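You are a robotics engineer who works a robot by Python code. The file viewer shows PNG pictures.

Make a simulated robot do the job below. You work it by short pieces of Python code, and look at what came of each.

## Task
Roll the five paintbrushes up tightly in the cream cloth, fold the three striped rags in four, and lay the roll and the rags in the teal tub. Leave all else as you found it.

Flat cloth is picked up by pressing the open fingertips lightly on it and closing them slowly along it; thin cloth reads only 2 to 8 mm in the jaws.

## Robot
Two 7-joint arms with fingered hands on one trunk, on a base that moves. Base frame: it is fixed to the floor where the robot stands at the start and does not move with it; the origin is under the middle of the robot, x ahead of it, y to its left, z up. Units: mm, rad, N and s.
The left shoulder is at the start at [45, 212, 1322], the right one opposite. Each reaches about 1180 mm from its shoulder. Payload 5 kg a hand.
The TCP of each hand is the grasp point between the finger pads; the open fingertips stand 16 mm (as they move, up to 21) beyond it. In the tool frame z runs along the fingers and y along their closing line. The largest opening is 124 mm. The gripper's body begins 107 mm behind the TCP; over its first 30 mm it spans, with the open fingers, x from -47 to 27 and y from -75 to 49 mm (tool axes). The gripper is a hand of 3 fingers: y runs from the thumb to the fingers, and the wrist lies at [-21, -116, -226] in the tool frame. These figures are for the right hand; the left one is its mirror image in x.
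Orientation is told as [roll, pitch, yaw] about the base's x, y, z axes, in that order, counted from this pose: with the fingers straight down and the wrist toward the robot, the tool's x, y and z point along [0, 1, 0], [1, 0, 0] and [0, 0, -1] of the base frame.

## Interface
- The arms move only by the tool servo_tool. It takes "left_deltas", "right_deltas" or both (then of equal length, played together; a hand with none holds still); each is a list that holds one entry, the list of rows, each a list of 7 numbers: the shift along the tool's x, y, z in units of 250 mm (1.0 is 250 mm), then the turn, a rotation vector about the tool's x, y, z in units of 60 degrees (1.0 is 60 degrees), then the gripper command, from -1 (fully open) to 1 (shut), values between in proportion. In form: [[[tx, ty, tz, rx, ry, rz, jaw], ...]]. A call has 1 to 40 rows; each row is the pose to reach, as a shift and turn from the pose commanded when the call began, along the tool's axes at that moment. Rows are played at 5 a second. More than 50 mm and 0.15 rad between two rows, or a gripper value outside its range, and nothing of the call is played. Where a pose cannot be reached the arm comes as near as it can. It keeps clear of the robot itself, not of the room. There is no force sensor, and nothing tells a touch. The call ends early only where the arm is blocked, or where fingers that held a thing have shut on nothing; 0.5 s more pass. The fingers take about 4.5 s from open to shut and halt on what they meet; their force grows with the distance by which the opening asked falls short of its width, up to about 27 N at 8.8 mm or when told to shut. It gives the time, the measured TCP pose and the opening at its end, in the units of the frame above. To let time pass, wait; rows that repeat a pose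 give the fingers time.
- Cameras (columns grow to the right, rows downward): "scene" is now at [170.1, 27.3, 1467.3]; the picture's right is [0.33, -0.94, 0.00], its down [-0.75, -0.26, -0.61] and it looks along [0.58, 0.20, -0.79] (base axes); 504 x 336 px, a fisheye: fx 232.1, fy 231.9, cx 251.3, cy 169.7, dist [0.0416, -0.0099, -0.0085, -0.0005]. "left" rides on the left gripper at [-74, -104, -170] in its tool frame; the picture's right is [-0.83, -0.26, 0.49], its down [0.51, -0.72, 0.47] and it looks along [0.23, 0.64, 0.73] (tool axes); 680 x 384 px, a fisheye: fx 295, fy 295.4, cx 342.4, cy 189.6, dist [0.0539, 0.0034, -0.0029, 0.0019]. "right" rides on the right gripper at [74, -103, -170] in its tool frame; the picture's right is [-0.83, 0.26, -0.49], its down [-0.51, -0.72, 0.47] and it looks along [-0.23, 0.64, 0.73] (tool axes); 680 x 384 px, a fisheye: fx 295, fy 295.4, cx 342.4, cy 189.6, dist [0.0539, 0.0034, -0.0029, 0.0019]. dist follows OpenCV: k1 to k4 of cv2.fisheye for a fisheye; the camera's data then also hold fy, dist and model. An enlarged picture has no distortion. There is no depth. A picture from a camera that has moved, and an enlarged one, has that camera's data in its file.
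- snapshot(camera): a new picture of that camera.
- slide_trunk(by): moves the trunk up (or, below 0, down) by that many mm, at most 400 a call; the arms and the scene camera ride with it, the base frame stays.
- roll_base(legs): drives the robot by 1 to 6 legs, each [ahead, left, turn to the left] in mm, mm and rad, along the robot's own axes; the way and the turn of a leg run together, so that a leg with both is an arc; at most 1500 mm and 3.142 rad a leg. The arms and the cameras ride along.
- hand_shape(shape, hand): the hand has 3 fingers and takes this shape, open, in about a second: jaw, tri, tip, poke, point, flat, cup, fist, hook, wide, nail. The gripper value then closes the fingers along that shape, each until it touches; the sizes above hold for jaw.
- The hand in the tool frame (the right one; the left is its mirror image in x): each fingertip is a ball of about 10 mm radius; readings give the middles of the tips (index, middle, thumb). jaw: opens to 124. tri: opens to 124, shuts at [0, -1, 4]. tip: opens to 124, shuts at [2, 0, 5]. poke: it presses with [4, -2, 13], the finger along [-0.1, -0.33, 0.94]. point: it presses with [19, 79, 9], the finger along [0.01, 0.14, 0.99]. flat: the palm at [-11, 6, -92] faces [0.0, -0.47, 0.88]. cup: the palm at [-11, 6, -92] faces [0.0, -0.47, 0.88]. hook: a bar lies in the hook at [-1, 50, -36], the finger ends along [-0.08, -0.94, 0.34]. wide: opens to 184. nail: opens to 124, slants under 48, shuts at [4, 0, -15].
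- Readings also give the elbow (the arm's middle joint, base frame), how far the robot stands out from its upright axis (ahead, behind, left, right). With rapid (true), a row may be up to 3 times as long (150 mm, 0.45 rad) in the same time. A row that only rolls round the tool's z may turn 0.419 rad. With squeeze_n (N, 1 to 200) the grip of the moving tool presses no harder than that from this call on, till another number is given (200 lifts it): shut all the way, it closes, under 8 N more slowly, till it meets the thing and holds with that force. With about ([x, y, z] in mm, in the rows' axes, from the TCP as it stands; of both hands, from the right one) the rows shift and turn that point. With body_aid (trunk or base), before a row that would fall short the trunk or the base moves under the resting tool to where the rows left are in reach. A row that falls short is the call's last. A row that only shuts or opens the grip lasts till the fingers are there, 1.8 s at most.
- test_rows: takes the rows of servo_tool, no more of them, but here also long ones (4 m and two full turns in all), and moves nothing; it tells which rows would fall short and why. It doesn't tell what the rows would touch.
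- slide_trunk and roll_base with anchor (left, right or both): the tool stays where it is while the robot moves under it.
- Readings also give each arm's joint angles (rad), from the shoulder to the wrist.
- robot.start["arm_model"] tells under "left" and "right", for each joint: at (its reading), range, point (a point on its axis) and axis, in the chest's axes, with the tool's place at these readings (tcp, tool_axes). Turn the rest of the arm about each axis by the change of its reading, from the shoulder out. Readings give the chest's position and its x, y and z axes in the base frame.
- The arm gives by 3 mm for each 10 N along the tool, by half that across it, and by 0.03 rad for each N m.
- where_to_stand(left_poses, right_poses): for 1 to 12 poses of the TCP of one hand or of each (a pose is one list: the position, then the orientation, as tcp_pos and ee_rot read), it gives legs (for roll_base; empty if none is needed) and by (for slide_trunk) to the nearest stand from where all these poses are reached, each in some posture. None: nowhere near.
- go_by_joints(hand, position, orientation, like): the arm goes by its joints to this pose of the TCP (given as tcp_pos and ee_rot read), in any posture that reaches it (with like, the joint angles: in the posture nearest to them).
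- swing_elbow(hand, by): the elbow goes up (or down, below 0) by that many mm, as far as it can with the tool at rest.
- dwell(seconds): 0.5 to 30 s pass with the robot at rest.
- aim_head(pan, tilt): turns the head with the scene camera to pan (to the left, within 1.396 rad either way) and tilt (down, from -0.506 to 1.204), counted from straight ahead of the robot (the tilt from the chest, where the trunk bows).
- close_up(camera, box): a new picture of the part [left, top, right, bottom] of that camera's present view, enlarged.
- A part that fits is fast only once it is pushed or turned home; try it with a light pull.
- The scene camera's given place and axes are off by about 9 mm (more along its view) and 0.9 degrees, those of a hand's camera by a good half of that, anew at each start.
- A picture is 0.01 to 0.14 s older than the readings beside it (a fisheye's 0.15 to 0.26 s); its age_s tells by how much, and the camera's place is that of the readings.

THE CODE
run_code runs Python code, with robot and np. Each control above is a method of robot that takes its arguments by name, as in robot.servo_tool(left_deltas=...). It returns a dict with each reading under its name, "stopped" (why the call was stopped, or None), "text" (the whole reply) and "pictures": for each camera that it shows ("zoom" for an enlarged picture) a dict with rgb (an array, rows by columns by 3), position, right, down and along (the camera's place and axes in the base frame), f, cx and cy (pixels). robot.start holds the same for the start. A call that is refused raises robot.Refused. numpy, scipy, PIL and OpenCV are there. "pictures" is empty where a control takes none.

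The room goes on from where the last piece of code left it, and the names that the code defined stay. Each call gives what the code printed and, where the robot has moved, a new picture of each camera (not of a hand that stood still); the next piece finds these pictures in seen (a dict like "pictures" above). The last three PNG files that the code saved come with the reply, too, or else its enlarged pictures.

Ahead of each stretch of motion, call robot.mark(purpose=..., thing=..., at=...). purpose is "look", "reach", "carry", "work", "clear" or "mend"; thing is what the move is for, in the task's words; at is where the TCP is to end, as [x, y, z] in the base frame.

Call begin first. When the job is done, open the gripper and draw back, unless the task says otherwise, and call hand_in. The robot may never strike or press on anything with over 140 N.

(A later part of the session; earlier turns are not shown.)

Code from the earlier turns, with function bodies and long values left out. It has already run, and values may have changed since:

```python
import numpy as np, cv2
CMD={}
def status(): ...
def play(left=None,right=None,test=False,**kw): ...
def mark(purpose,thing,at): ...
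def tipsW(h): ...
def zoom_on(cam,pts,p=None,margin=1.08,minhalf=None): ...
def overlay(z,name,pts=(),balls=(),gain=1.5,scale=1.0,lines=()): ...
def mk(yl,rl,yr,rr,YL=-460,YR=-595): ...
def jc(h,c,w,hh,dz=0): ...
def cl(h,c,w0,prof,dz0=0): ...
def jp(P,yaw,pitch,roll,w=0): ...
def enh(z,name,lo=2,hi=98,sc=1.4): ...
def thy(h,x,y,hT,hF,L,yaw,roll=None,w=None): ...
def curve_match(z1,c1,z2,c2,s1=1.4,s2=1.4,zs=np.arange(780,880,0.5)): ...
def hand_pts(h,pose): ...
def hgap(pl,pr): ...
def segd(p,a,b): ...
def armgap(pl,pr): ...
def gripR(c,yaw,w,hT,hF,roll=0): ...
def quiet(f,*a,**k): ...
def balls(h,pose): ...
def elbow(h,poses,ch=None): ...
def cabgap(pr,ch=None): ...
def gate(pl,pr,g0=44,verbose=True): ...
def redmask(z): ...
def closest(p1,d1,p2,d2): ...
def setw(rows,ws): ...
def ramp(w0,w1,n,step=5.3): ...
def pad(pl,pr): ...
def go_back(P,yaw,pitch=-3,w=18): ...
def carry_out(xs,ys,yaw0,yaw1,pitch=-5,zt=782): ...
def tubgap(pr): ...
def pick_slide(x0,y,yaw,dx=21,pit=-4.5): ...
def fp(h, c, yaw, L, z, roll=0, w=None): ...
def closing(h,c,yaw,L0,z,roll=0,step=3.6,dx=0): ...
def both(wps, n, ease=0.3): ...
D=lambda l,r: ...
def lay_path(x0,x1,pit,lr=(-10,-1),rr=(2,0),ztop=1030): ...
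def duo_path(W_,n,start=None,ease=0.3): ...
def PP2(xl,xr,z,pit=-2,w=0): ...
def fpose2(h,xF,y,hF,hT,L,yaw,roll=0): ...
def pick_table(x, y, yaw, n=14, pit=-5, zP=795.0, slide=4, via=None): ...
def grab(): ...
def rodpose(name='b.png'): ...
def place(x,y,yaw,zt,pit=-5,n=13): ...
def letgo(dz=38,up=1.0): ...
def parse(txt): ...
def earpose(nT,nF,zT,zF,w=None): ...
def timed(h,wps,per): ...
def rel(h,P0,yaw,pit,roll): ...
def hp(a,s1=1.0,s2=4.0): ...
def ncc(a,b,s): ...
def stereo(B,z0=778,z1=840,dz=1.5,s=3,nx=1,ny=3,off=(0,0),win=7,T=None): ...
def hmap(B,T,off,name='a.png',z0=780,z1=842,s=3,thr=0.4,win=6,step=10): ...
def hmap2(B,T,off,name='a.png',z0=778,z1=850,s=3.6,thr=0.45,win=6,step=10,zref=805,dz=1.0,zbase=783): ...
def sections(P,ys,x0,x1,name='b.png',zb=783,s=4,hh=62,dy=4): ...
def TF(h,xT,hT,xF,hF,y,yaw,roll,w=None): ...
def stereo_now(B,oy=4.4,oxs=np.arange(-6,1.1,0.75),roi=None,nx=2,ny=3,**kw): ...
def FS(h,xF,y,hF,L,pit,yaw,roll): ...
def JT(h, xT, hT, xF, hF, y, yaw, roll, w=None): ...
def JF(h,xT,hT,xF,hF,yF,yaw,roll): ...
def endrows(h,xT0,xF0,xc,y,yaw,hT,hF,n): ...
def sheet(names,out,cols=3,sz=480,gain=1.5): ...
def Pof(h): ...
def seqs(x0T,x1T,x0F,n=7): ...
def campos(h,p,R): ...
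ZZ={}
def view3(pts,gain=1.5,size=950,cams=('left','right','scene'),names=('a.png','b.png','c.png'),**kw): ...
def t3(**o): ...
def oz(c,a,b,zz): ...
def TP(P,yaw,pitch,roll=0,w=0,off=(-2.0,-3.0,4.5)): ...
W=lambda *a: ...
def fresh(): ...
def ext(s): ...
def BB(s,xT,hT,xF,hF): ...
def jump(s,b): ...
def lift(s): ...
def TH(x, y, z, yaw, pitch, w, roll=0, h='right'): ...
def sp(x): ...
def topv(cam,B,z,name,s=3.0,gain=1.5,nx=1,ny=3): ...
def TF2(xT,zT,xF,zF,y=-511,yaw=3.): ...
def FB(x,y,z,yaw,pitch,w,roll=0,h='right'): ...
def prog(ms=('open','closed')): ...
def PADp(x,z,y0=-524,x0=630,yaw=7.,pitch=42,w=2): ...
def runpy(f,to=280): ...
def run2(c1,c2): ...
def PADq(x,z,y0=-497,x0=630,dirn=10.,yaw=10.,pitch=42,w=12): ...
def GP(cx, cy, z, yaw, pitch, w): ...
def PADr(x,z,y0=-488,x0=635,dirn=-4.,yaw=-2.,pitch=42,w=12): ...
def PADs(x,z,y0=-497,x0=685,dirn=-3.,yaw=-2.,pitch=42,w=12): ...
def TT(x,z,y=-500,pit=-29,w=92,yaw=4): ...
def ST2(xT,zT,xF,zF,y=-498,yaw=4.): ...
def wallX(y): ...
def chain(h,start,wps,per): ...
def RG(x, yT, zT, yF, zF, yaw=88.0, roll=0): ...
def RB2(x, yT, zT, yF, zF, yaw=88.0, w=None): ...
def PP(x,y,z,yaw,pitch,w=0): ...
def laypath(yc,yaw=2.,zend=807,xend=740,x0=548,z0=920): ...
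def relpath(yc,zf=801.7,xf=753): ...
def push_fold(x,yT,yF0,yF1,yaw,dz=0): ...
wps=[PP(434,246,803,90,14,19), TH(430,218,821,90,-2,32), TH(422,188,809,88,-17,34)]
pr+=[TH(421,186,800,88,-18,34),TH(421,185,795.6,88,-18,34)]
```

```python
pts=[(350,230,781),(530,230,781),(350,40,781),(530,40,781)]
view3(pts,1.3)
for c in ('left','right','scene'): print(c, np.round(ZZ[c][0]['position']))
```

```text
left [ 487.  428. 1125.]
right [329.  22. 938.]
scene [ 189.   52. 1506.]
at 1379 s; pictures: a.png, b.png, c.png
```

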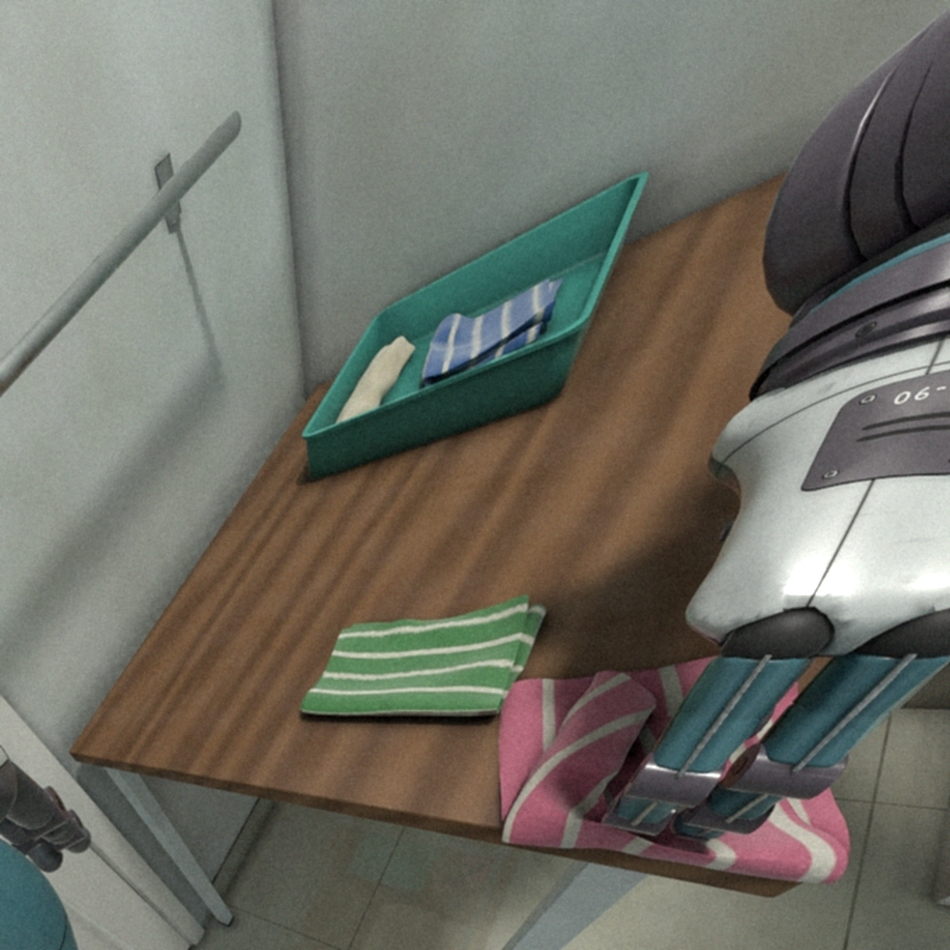

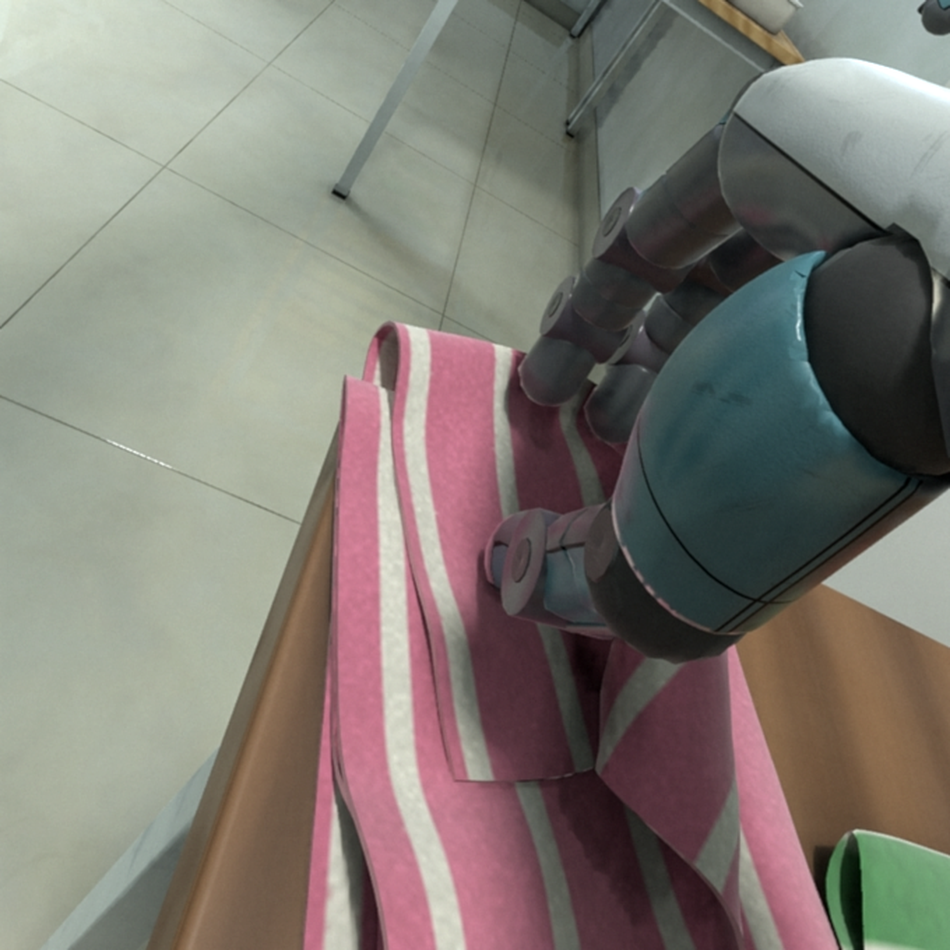

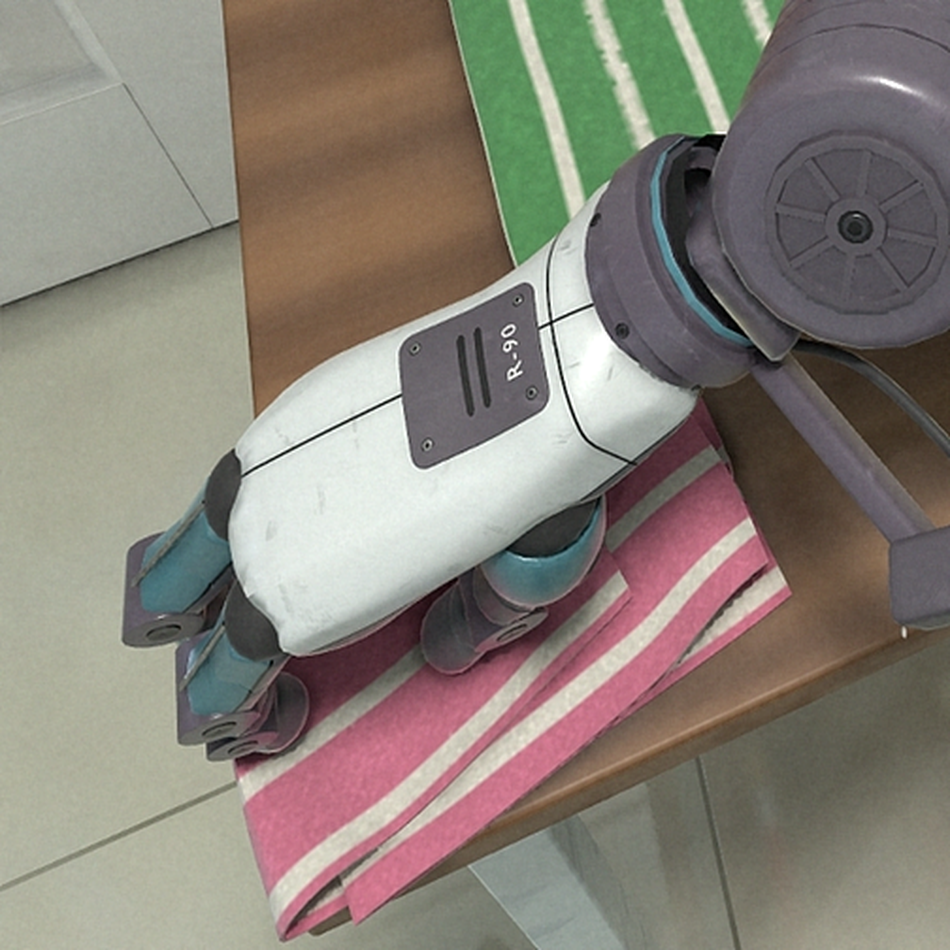

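```python
def ray_(c,px,py):
    z,s=ZZ[c]; d=np.array(z['along'])+np.array(z['right'])*(px/s-z['cx'])/z['f']+np.array(z['down'])*(py/s-z['cy'])/z['f']
    return np.array(z['position'],float),d/np.linalg.norm(d)
def tri_(*obs):
    A=np.zeros((3,3)); b=np.zeros(3); rs=[ray_(*o) for o in obs]
    for p,d in rs: M=np.eye(3)-np.outer(d,d); A+=M; b+=M@p
    x=np.linalg.solve(A,b); return np.round(x,1),[round(float(np.linalg.norm(np.cross(x-p,d))),1) for p,d in rs]
def onz_(c,px,py,z):
    p,d=ray_(c,px,py); return np.round(p+d*(z-p[2])/d[2],1)
print('L4 corner',tri_(('right',456,779),('scene',632,595)))
print('inner fold corner',tri_(('right',346,377),('scene',358,922)))
print('hump stripe end',tri_(('right',712,880),('left',610,675)))
print('trough',onz_('right',597,770,787), onz_('right',597,770,795))
print('L3 corner',onz_('scene',768,562,785),'L1 corner',onz_('scene',790,592,781))
print('far end corner',onz_('left',510,681,784),'far fold corner',onz_('left',503,842,786))
z=zoom_on('left',[(440,200,790),(520,200,790),(440,50,790),(520,50,790)],minhalf=30); overlay(z,'a.png',gain=1.6,scale=950/z['rgb'].shape[1]); ZZ['left']=(z,950/z['rgb'].shape[1])
```

```text
L4 corner (array([402.6,  94.4, 789.5]), [0.2, 0.2])
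inner fold corner (array([353.7, 186.2, 785.4]), [0.6, 0.6])
hump stripe end (array([457.9,  85.4, 803.5]), [3.1, 3.1])
trough [438.6 107.6 787. ] [432.8 103.1 795. ]
L3 corner [396.8  51.2 785. ] L1 corner [387.4  46.7 781. ]
far end corner [510.5  68.1 784. ] far fold corner [476.6 219.2 786. ]
at 1379 s; pictures: a.png
```

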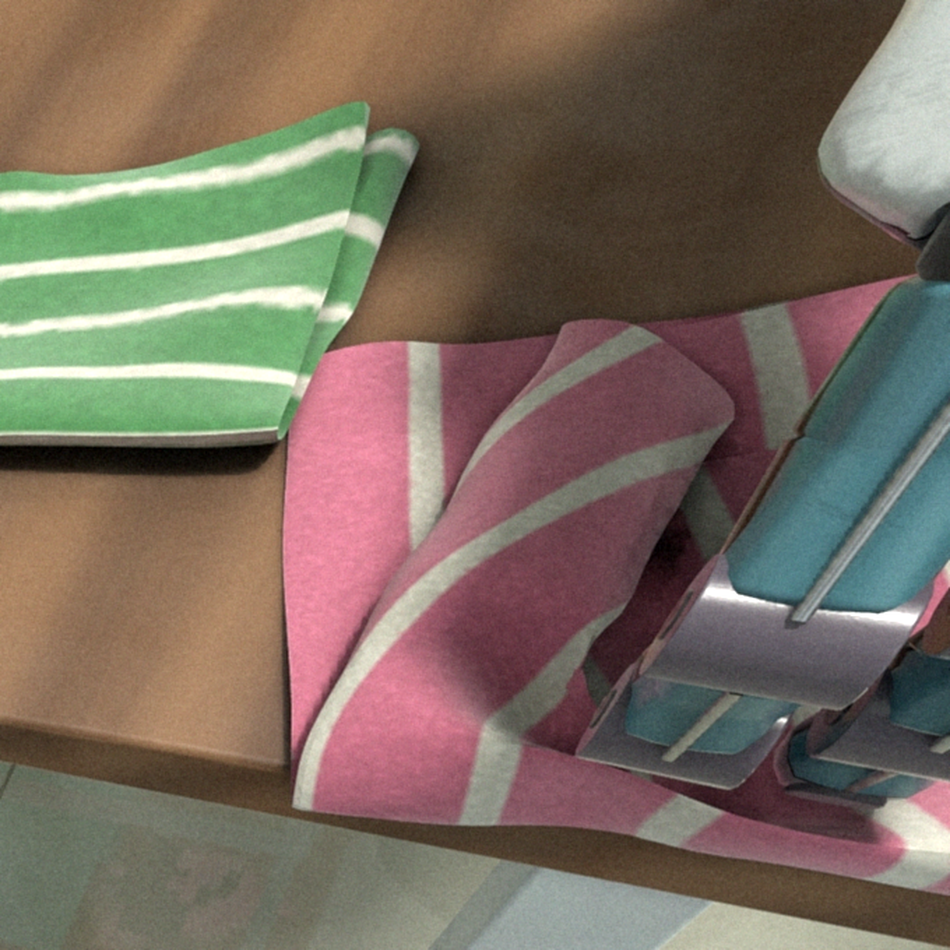

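```python
print('e end',tri_(('right',712,880),('left',650,335)))
print('d end',tri_(('right',603,762),('left',727,435)))
print('far sil',tri_(('right',738,945),('left',565,323)))
for yaw in (0,15,30,45):
    p=GP(460,112,801,yaw,0,60)
    pr=timed('right',[GP(440,140,850,(88+yaw)/2,-8,48),GP(460,112,835,yaw,0,60),p],[7,6,3])
    print(yaw); gate([tuple(CMD['left'])],pr)
```

```text
e end (array([452.5,  85.5, 805.2]), [0.1, 0.1])
d end (array([434.3, 105.2, 794.9]), [0.1, 0.1])
far sil (array([464.8,  77.9, 799.9]), [2.0, 2.0])
0
left err 0.0 margin [1.05, 1.01, 0.5, 0.38, 1.7, 1.4, 2.7] elbowY 777.0 wristY 508.0 max dw 0
right err 0.2 margin [1.49, 0.65, 1.41, 0.22, 1.75, 0.39, 2.26] elbowY -382.0 wristY -13.0 max dw 2.0
camgap 291 | hgap 269 arm 364 cab 147 -> True
15
left err 0.0 margin [1.05, 1.01, 0.5, 0.38, 1.7, 1.4, 2.7] elbowY 777.0 wristY 508.0 max dw 0
right err 0.2 margin [1.57, 0.75, 1.41, 0.24, 1.72, 0.5, 2.4] elbowY -382.0 wristY -13.0 max dw 2.0
camgap 322 | hgap 270 arm 388 cab 146 -> True
30
left err 0.0 margin [1.05, 1.01, 0.5, 0.38, 1.7, 1.4, 2.7] elbowY 777.0 wristY 508.0 max dw 0
right err 0.2 margin [1.66, 0.85, 1.41, 0.26, 1.7, 0.62, 2.4] elbowY -382.0 wristY -13.0 max dw 2.0
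camgap 353 | hgap 272 arm 407 cab 165 -> True
45
left err 0.0 margin [1.05, 1.01, 0.5, 0.38, 1.7, 1.4, 2.7] elbowY 777.0 wristY 508.0 max dw 0
right err 0.2 margin [1.76, 0.92, 1.4, 0.3, 1.68, 0.74, 2.38] elbowY -382.0 wristY -13.0 max dw 2.0
camgap 381 | hgap 271 arm 421 cab 202 -> True
at 1379 s; pictures: none, as the robot has not moved
```

```python
yaw=10
pr=[TH(412,142,803,88,-17,36)]
c0=CMD['right']; 
wps=[GP(420,160,826,80,-12,42),GP(442,135,842,42,-4,52),GP(457,116,826,yaw+2,0,58),GP(457,115,799.5,yaw,0,58)]
pr=timed('right',wps,[3,6,5,4])
for w in np.linspace(58,0,12)[1:]: pr.append(GP(457,115,799.5,yaw,0,w))
pr+= [pr[-1]]*2
print(len(pr), [int(balls('right',p)[:,2].min()) for p in pr])
print(np.round(balls('right',pr[17])))
if gate([tuple(CMD['left'])],pr):
    mark('mend','pink rag: pinch the rucked top half',pr[-1][0]); play(None,pr); status()
    view3([(350,230,781),(530,230,781),(350,40,781),(530,40,781)],1.3)
```

```text
31 [804, 812, 819, 826, 831, 835, 838, 839, 839, 839, 837, 834, 830, 825, 819, 812, 806, 799, 799, 799, 799, 799, 799, 799, 799, 799, 799, 799, 799, 799, 799]
[[494. 132. 799.]
 [498. 108. 799.]
 [418. 110. 800.]]
left err 0.0 margin [1.05, 1.01, 0.5, 0.38, 1.7, 1.4, 2.7] elbowY 777.0 wristY 508.0 max dw 0
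right err 0.3 margin [1.56, 0.75, 1.4, 0.26, 1.69, 0.49, 2.31] elbowY -380.0 wristY -10.0 max dw 5.3
camgap 316 | hgap 272 arm 381 cab 149 -> True
left W [614.3 426.9 952.7] ypr [-34.9   0.    0. ] w 120.1 | cmd-meas [-0.3 -2.2  0.4] [ 0.1 -0.1  0. ] elbow [ 213.  778. 1331.] q [1.92, 1.56, -2.06, 2.13, 1.17, -0.6, 0.29]
right W [456.9 117.7 803.8] ypr [10.3  0.3 -0.2] w 11.1 | cmd-meas [-0.1 -1.  -0.4] [ 0.2 -0.3 -0.3] elbow [  85. -253.  894.] q [0.41, 0.35, -0.96, 2.18, -0.07, -1.47, 0.68]
t 1386.0 stopped None trunk [-528.0, 35.0]
at 1386 s; pictures: scene, right, a.png, b.png, c.png
```

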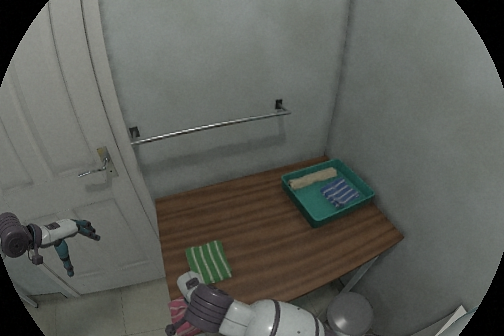

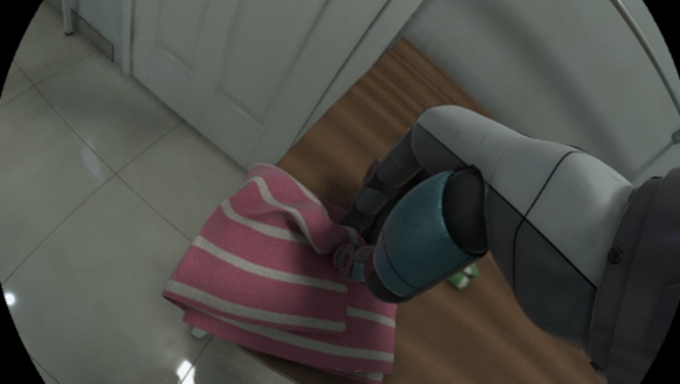

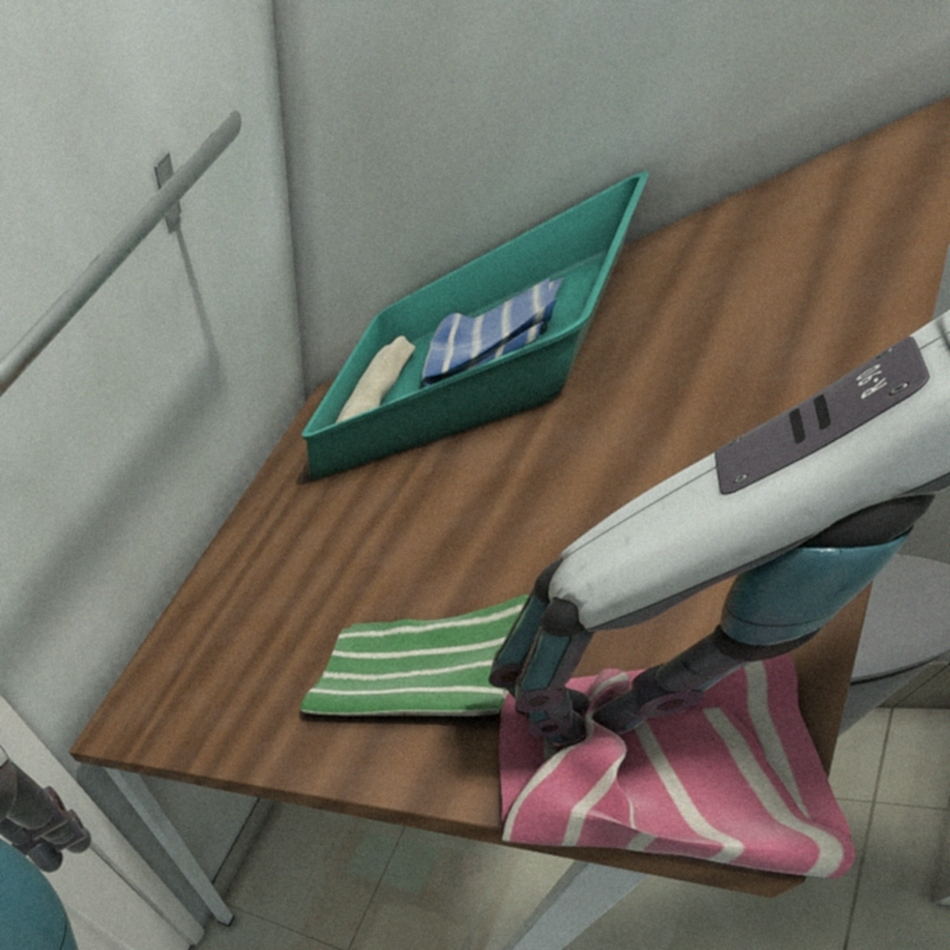

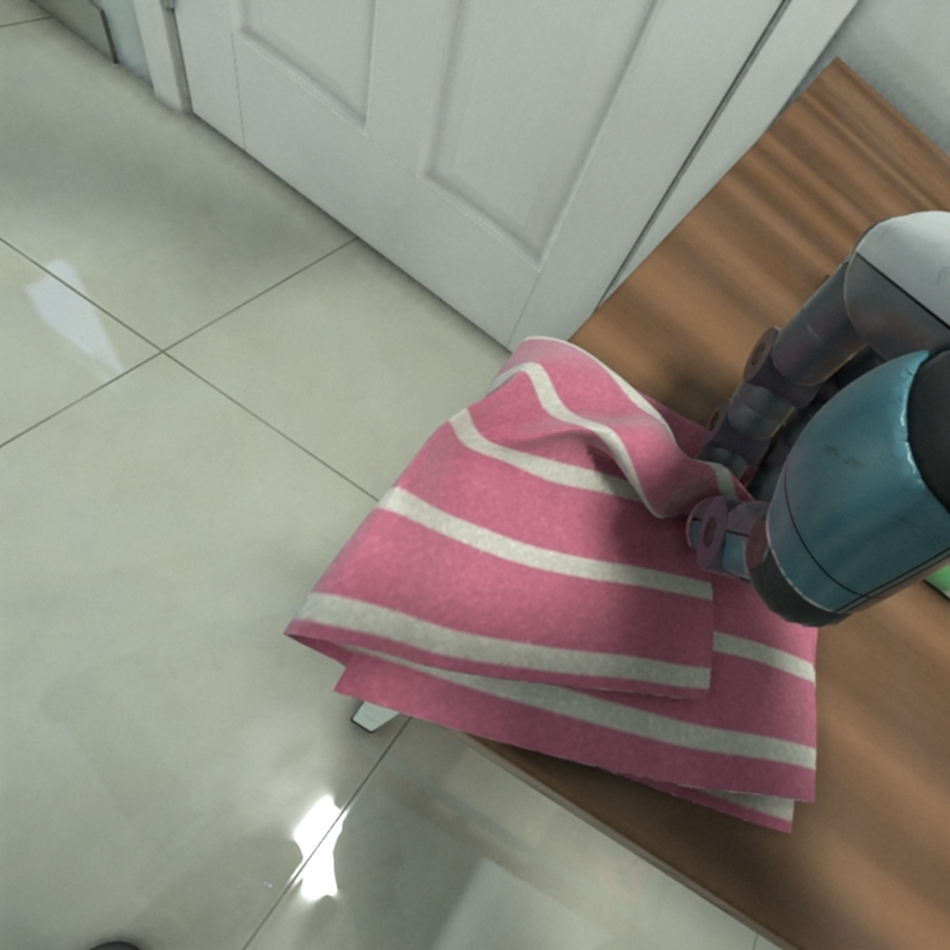

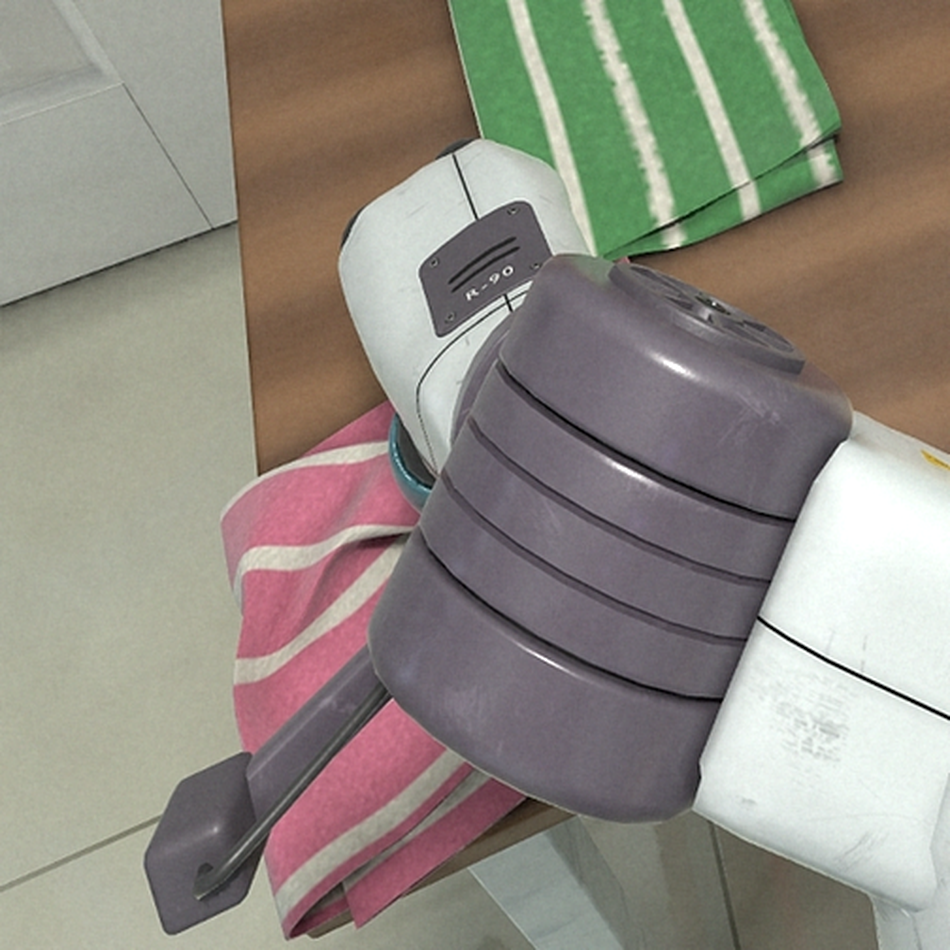

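```python
pr=timed('right',[GP(463,108,818,10,0,0),GP(482,92,836,10,0,0)],[3,4])
if gate([tuple(CMD['left'])],pr):
    mark('mend','pink rag: lift and straighten the top half',pr[-1][0]); play(None,pr); status()
    view3([(350,230,781),(530,230,781),(350,40,781),(530,40,781)],1.4)
```

```text
left err 0.0 margin [1.04, 1.01, 0.5, 0.38, 1.7, 1.4, 2.7] elbowY 777.0 wristY 508.0 max dw 0
right err 0.1 margin [1.57, 0.75, 1.62, 0.3, 2.8, 0.49, 2.32] elbowY -264.0 wristY 53.0 max dw 0.0
camgap 319 | hgap 283 arm 386 cab 150 -> True
left W [614.3 426.9 952.5] ypr [-34.9   0.    0. ] w 120.1 | cmd-meas [-0.3 -2.2  0.6] [ 0.1 -0.1  0. ] elbow [ 214.  778. 1332.] q [1.92, 1.55, -2.07, 2.13, 1.17, -0.6, 0.29]
right W [482.1  95.1 839.9] ypr [ 9.9  0.3 -0.1] w 8.5 | cmd-meas [-0.3 -1.4  0. ] [ 0.2 -0.3  0.1] elbow [ 110. -262.  903.] q [0.47, 0.36, -0.9, 2.21, 0.02, -1.52, 0.65]
t 1388.1 stopped None trunk [-528.0, 35.0]
at 1388 s; pictures: scene, right, a.png, b.png, c.png
```

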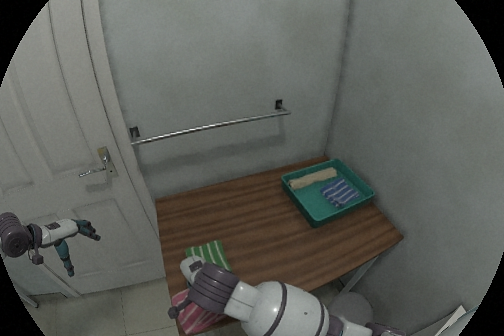

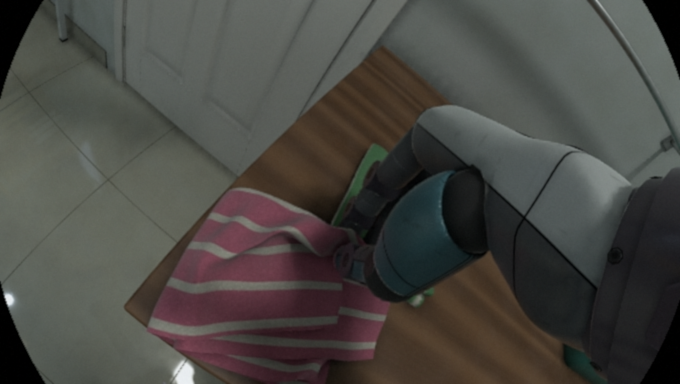

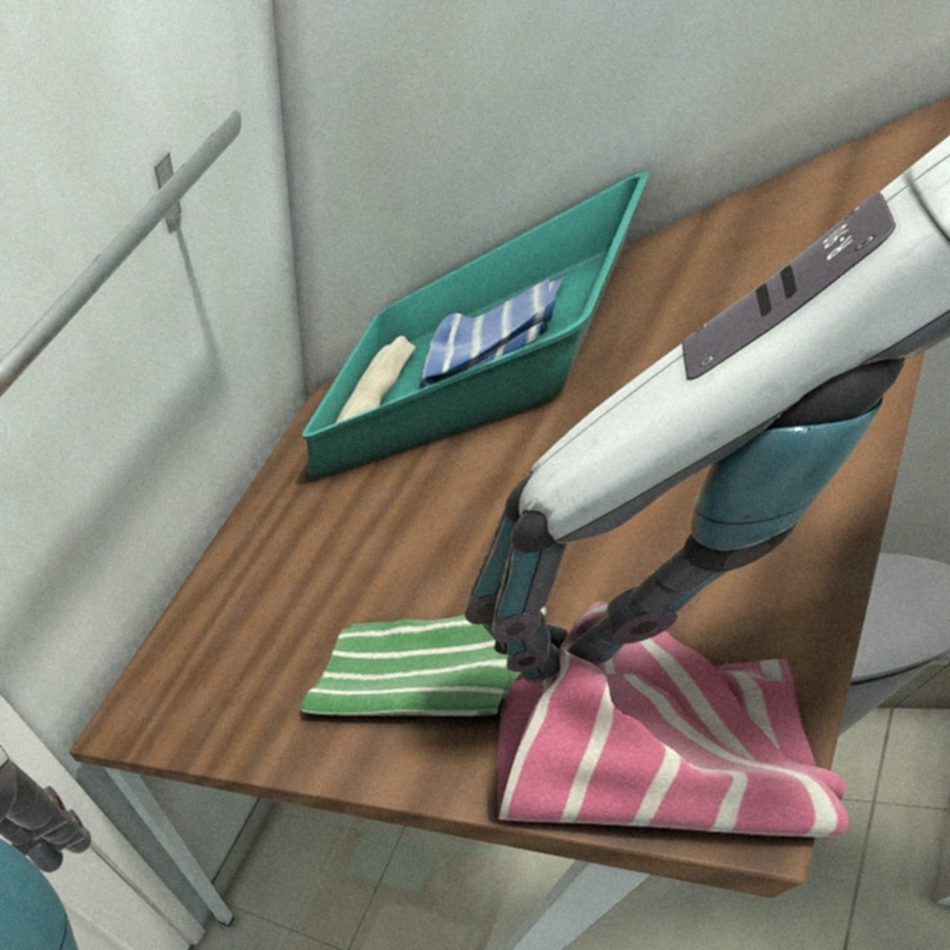

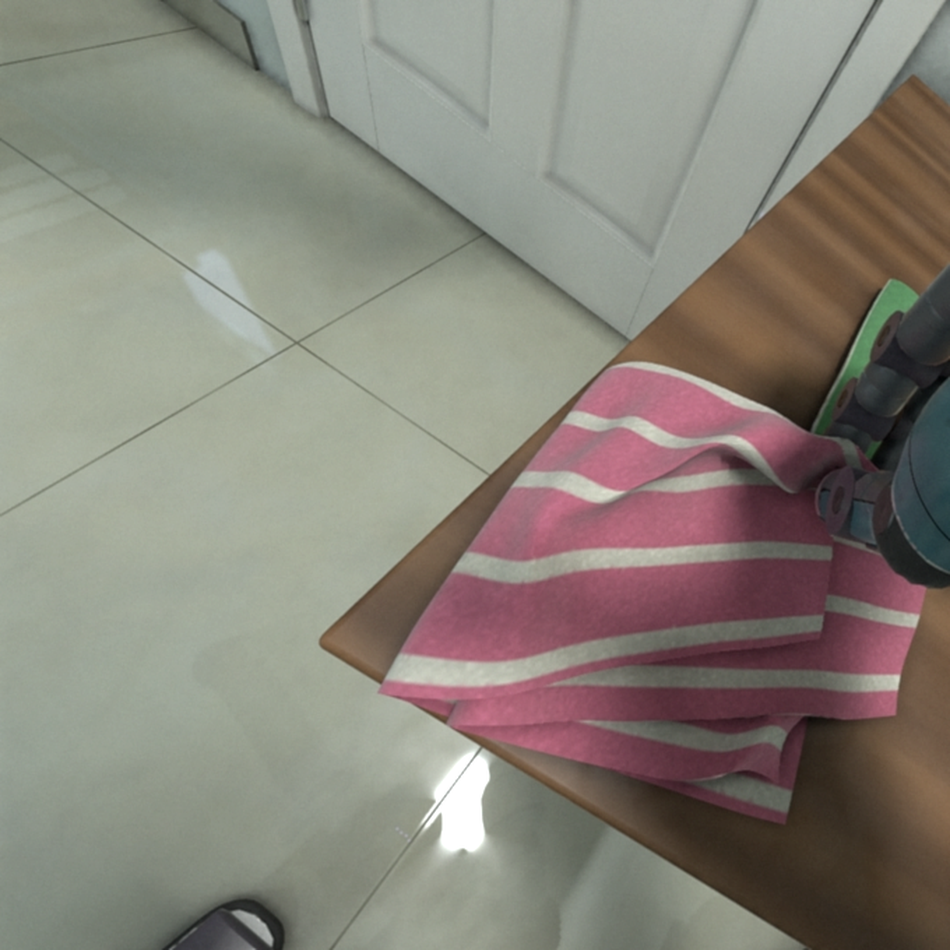

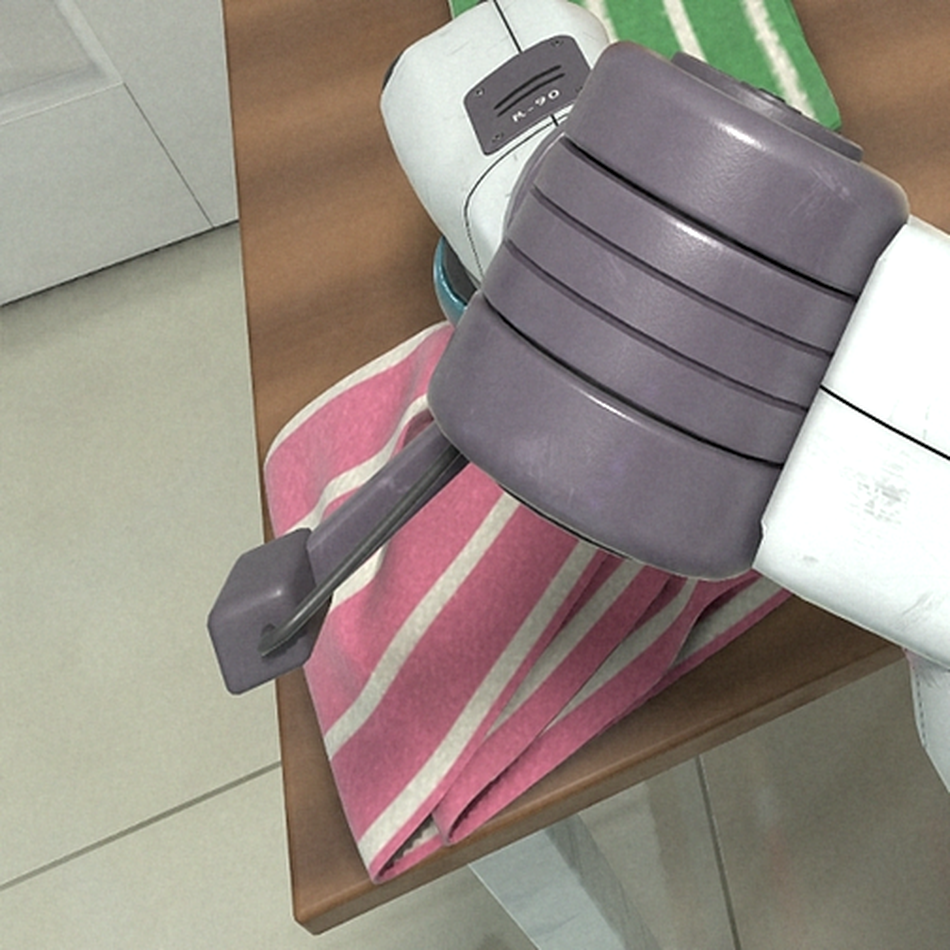

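```python
pr=timed('right',[GP(472,103,822,10,0,0),GP(461,114,799.5,10,0,0)],[2,4])
b=balls('right',(pr[-1][0],pr[-1][1],8.5)); T0=b[2]; print(np.round(b,1))
for w,pt in [(12,-3),(17,-7),(22,-12),(27,-17)]: pr.append(TH(T0[0],T0[1],799,10,pt,w))
for k,s in enumerate(np.linspace(0,1,9)[1:]):
    pr.append(TH(T0[0]+(486-T0[0])*s,T0[1]+(88-T0[1])*s,798.6,10,max(-26,-17-3*(k+1)),min(46,27+5*(k+1))))
pr.append(pr[-1])
print(np.round(balls('right',pr[-1])))
if gate([tuple(CMD['left'])],pr):
    mark('mend','pink rag: roll the ruck out',pr[-1][0]); play(None,pr); status()
    view3([(350,230,781),(530,230,781),(350,40,781),(530,40,781)],1.4)
```

```text
[[473.3 127.1 798.7]
 [478.1 102.5 798.7]
 [446.3 113.2 799.7]]
[[544. 107. 827.]
 [549.  83. 827.]
 [486.  88. 799.]]
left err 0.0 margin [1.05, 1.01, 0.5, 0.38, 1.71, 1.4, 2.7] elbowY 777.0 wristY 508.0 max dw 0
right err 0.1 margin [1.43, 0.75, 1.57, 0.31, 2.34, 0.5, 2.11] elbowY -299.0 wristY 37.0 max dw 12.0
camgap 319 | hgap 282 arm 385 cab 82 -> True
left W [614.5 426.8 952.7] ypr [-34.9   0.    0. ] w 120.1 | cmd-meas [-0.5 -2.1  0.4] [ 0.1 -0.1  0. ] elbow [ 214.  778. 1332.] q [1.92, 1.56, -2.06, 2.13, 1.17, -0.6, 0.29]
right W [513.9  93.4 817. ] ypr [ 10.2 -25.8  -0.1] w 45.1 | cmd-meas [-0.3 -0.6  0.6] [ 0.1 -0.2 -0.1] elbow [  36. -299.  907.] q [0.33, 0.47, -0.96, 2.15, -0.45, -0.99, 0.89]
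t 1392.1 stopped None trunk [-528.0, 35.0]
at 1392 s; pictures: scene, right, a.png, b.png, c.png
```

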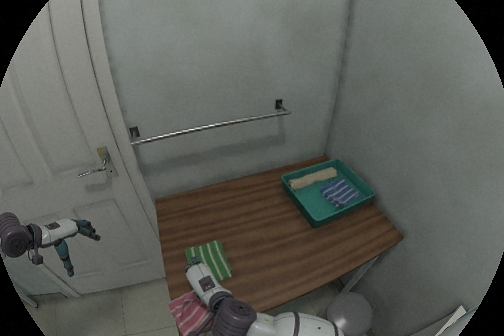

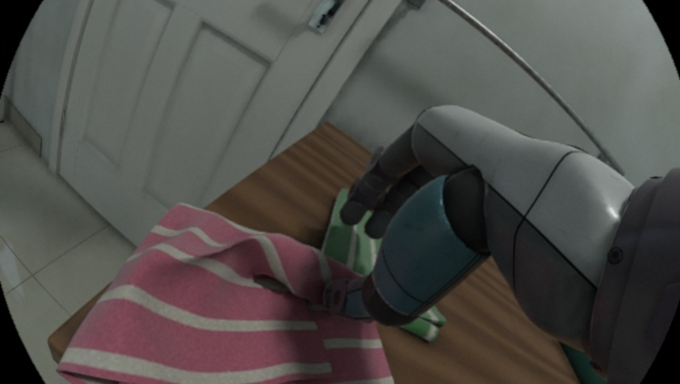

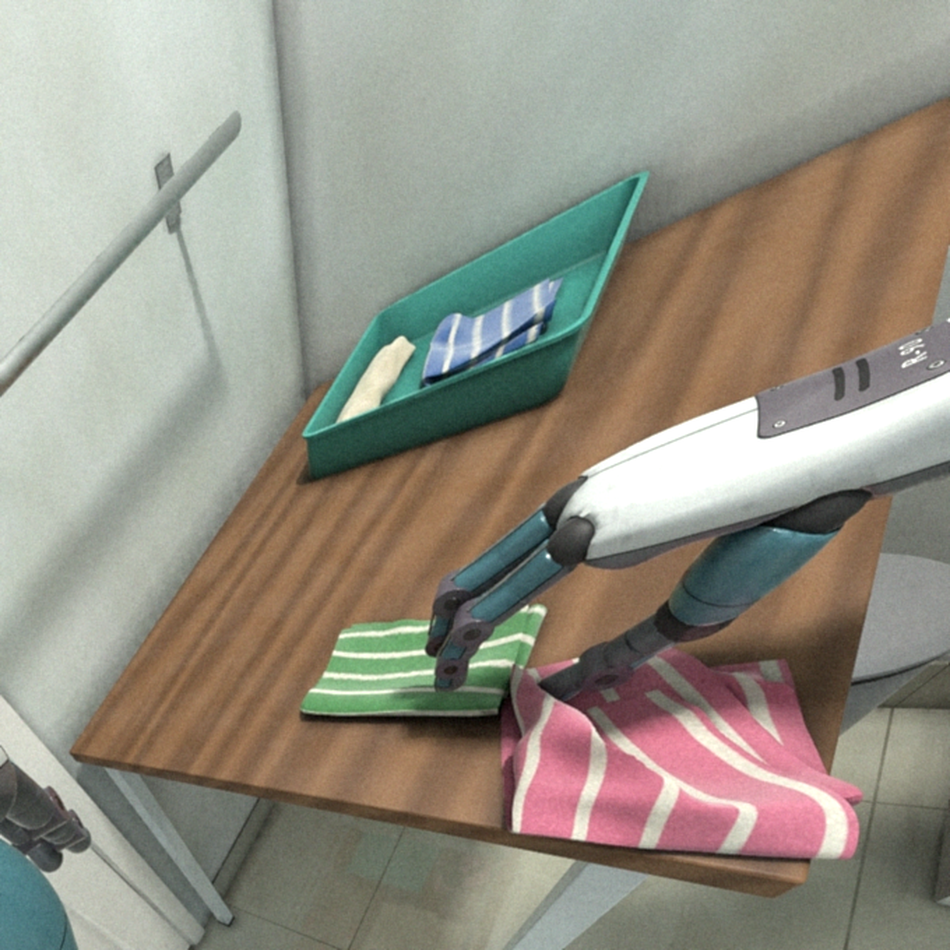

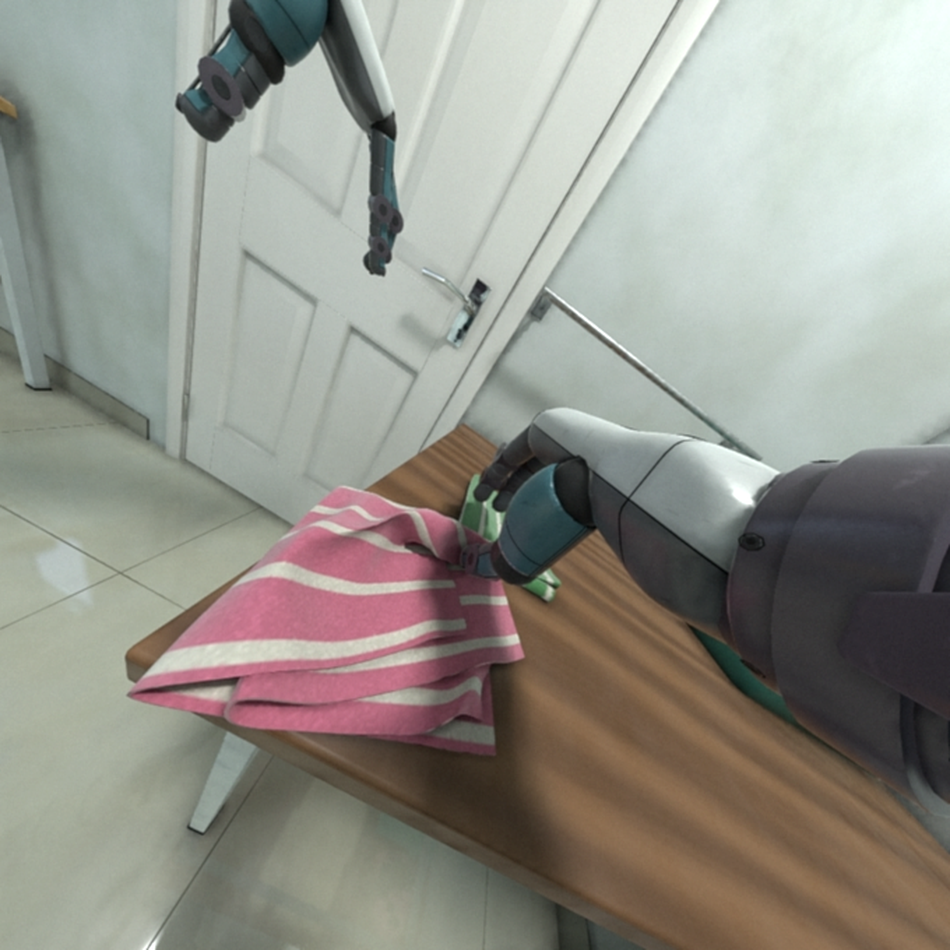

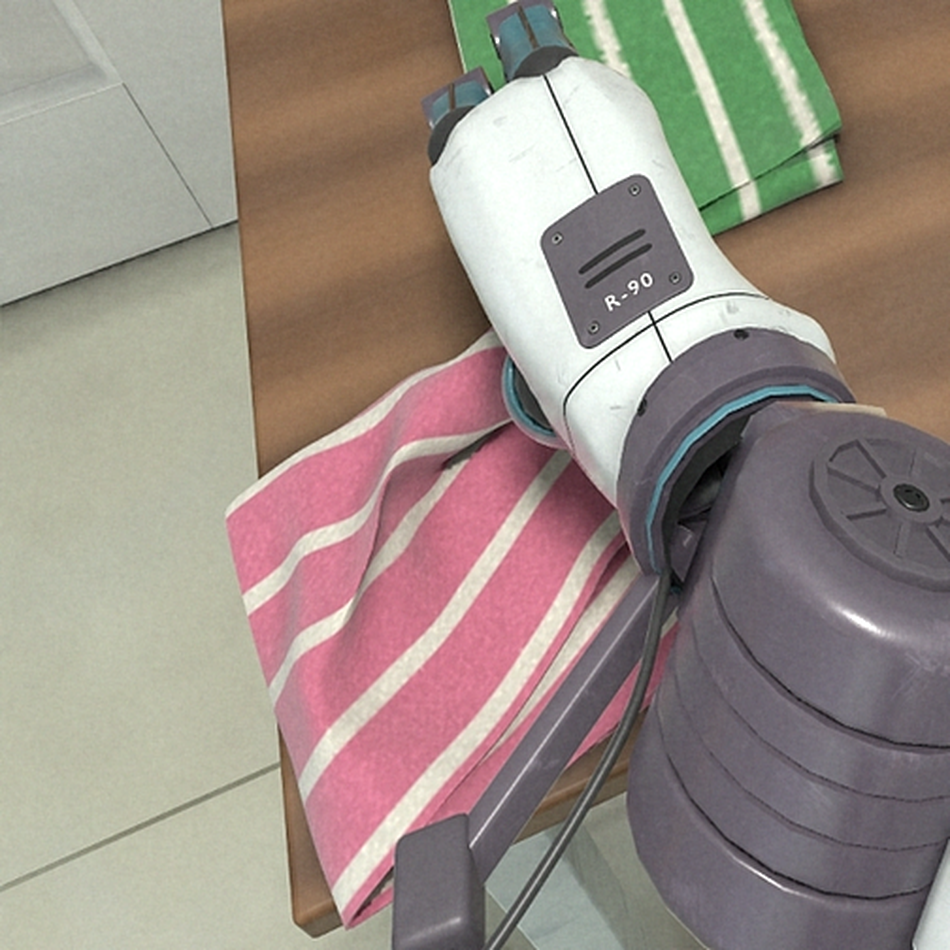

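```python
topv('scene',(340,560,30,260),788,'a.png',s=4.2,gain=1.1)
topv('left',(340,560,30,260),788,'b.png',s=4.2,gain=1.4)
print(tri_(('left',510,832),('scene',228,510)))
```

```text
(array([474.5, 213.7, 790. ]), [1.3, 1.3])
at 1392 s; pictures: a.png, b.png
```

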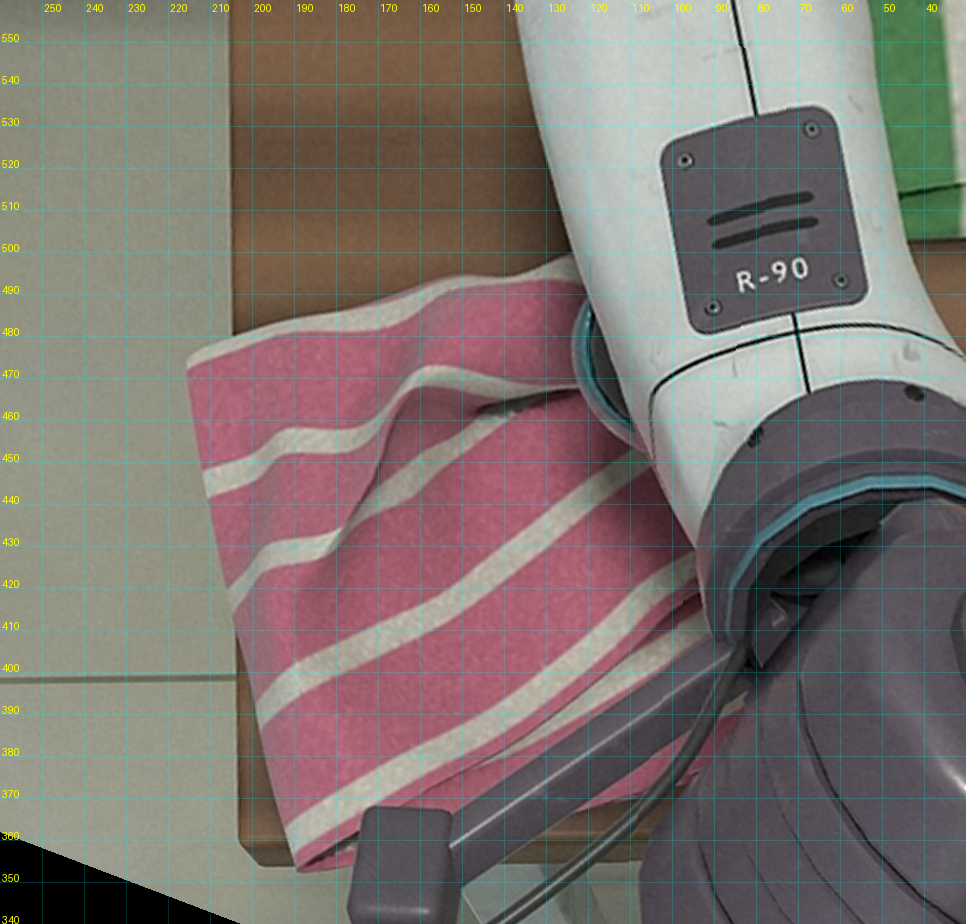

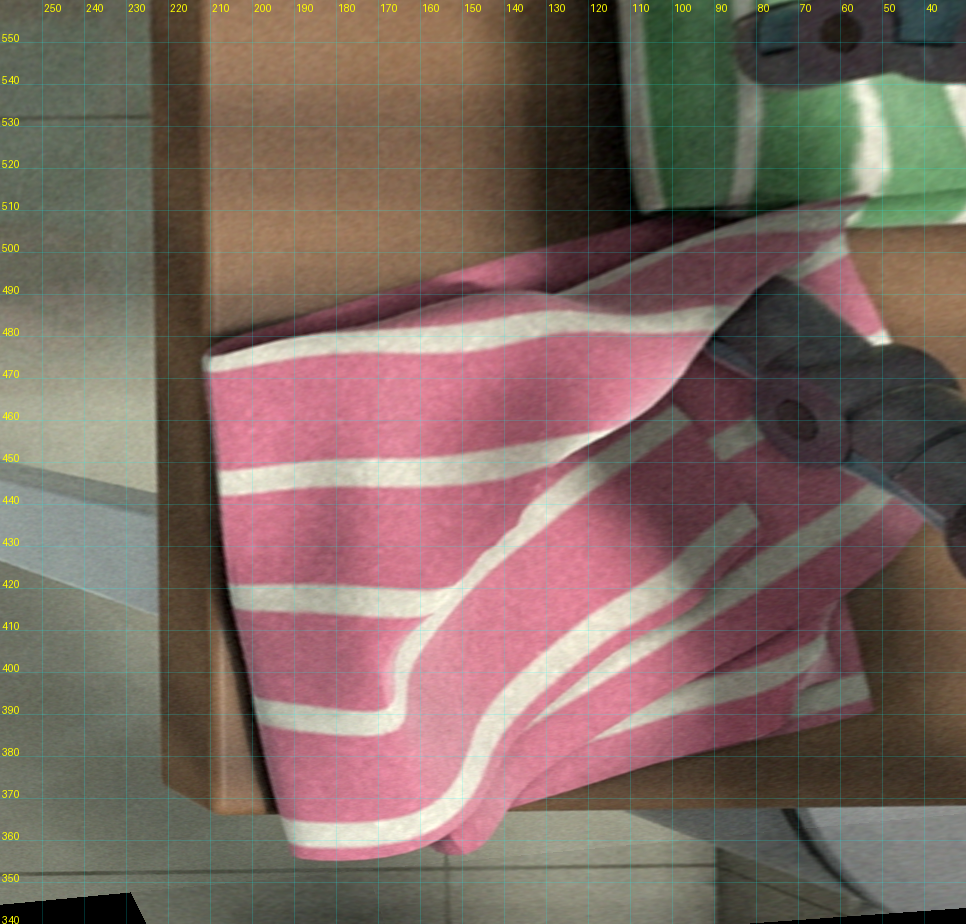

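```python
wps=[TH(476,82,812,12,-24,48),TH(460,110,846,36,-8,56),TH(454,172,832,66,10,62),TH(455,182,806,70,14,62)]
pr=timed('right',wps,[2,4,5,3])
pr+=[TH(455,182,798,70,15,62),TH(455,182,795.2,70,16,62)]
for s in np.linspace(0,1,5)[1:]: pr.append(TH(455+4*s,182+22*s,795,70,16+22*s,62-12*s))
pr.append(pr[-1])
for p in pr: print(np.round(balls('right',p),0).tolist(), round(p[2]))
pc=[TH(459+1.5*s,204+4*s,794.8,70,38,w) for s,w in zip(np.linspace(0,1,11)[1:],np.linspace(50,10,11)[1:])]
print(np.round(balls('right',pc[-1]),0).tolist())
gate([tuple(CMD['left'])],pr+pc)
```

```text
[[540.0, 104.0, 833.0], [545.0, 79.0, 833.0], [481.0, 84.0, 805.0]] 47
[[536.0, 104.0, 839.0], [541.0, 80.0, 839.0], [476.0, 82.0, 812.0]] 48
[[532.0, 111.0, 846.0], [539.0, 87.0, 846.0], [471.0, 84.0, 821.0]] 50
[[528.0, 124.0, 851.0], [538.0, 101.0, 851.0], [467.0, 90.0, 831.0]] 52
[[523.0, 142.0, 855.0], [535.0, 120.0, 855.0], [463.0, 99.0, 839.0]] 54
[[516.0, 162.0, 856.0], [531.0, 142.0, 856.0], [460.0, 110.0, 846.0]] 56
[[508.0, 183.0, 853.0], [526.0, 165.0, 853.0], [458.0, 123.0, 849.0]] 57
[[499.0, 204.0, 846.0], [519.0, 188.0, 846.0], [456.0, 137.0, 848.0]] 58
[[491.0, 222.0, 838.0], [512.0, 209.0, 838.0], [455.0, 151.0, 845.0]] 60
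[[484.0, 238.0, 827.0], [506.0, 227.0, 827.0], [454.0, 163.0, 839.0]] 61
[[479.0, 250.0, 817.0], [502.0, 240.0, 817.0], [454.0, 172.0, 832.0]] 62
[[476.0, 256.0, 806.0], [499.0, 247.0, 806.0], [454.0, 178.0, 824.0]] 62
[[475.0, 259.0, 796.0], [498.0, 250.0, 796.0], [454.0, 181.0, 815.0]] 62
[[474.0, 260.0, 785.0], [497.0, 252.0, 785.0], [455.0, 182.0, 806.0]] 62
[[474.0, 260.0, 776.0], [497.0, 252.0, 776.0], [455.0, 182.0, 798.0]] 62
[[474.0, 259.0, 771.0], [497.0, 251.0, 771.0], [455.0, 182.0, 795.0]] 62
[[473.0, 260.0, 765.0], [496.0, 252.0, 765.0], [456.0, 188.0, 795.0]] 59
[[472.0, 260.0, 759.0], [495.0, 252.0, 759.0], [457.0, 193.0, 795.0]] 56
[[471.0, 259.0, 755.0], [494.0, 251.0, 754.0], [458.0, 198.0, 795.0]] 53
[[469.0, 259.0, 751.0], [493.0, 251.0, 751.0], [459.0, 204.0, 795.0]] 50
[[469.0, 259.0, 751.0], [493.0, 251.0, 751.0], [459.0, 204.0, 795.0]] 50
[[460.0, 233.0, 775.0], [484.0, 225.0, 775.0], [460.0, 208.0, 795.0]]
left err 0.0 margin [1.05, 1.01, 0.5, 0.38, 1.7, 1.4, 2.7] elbowY 777.0 wristY 508.0 max dw 0
right err 0.2 margin [1.48, 0.44, 1.12, 0.28, 2.05, 0.32, 2.13] elbowY -346.0 wristY 18.0 max dw 4.0
camgap 220 | hgap 133 arm 171 cab 94 -> True
at 1392 s; pictures: none, as the robot has not moved
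```

```python
mark('reach','pink rag: slide its closed corner over the table edge',pr[-1][0]); play(None,pr[:-1]); status()
view3([(380,270,781),(520,270,781),(380,120,781),(520,120,781)],1.3)
```

```text
Traceback (most recent call last):
  File "code705", line 1, in <module>
    mark('reach','pink rag: slide its closed corner over the table edge',pr[-1][0]); play(None,pr[:-1]); status()
                                                                                     ~~~~^^^^^^^^^^^^^^
Refused: row 6 steps farther than a row can; nothing moved
at 1392 s; pictures: scene
```

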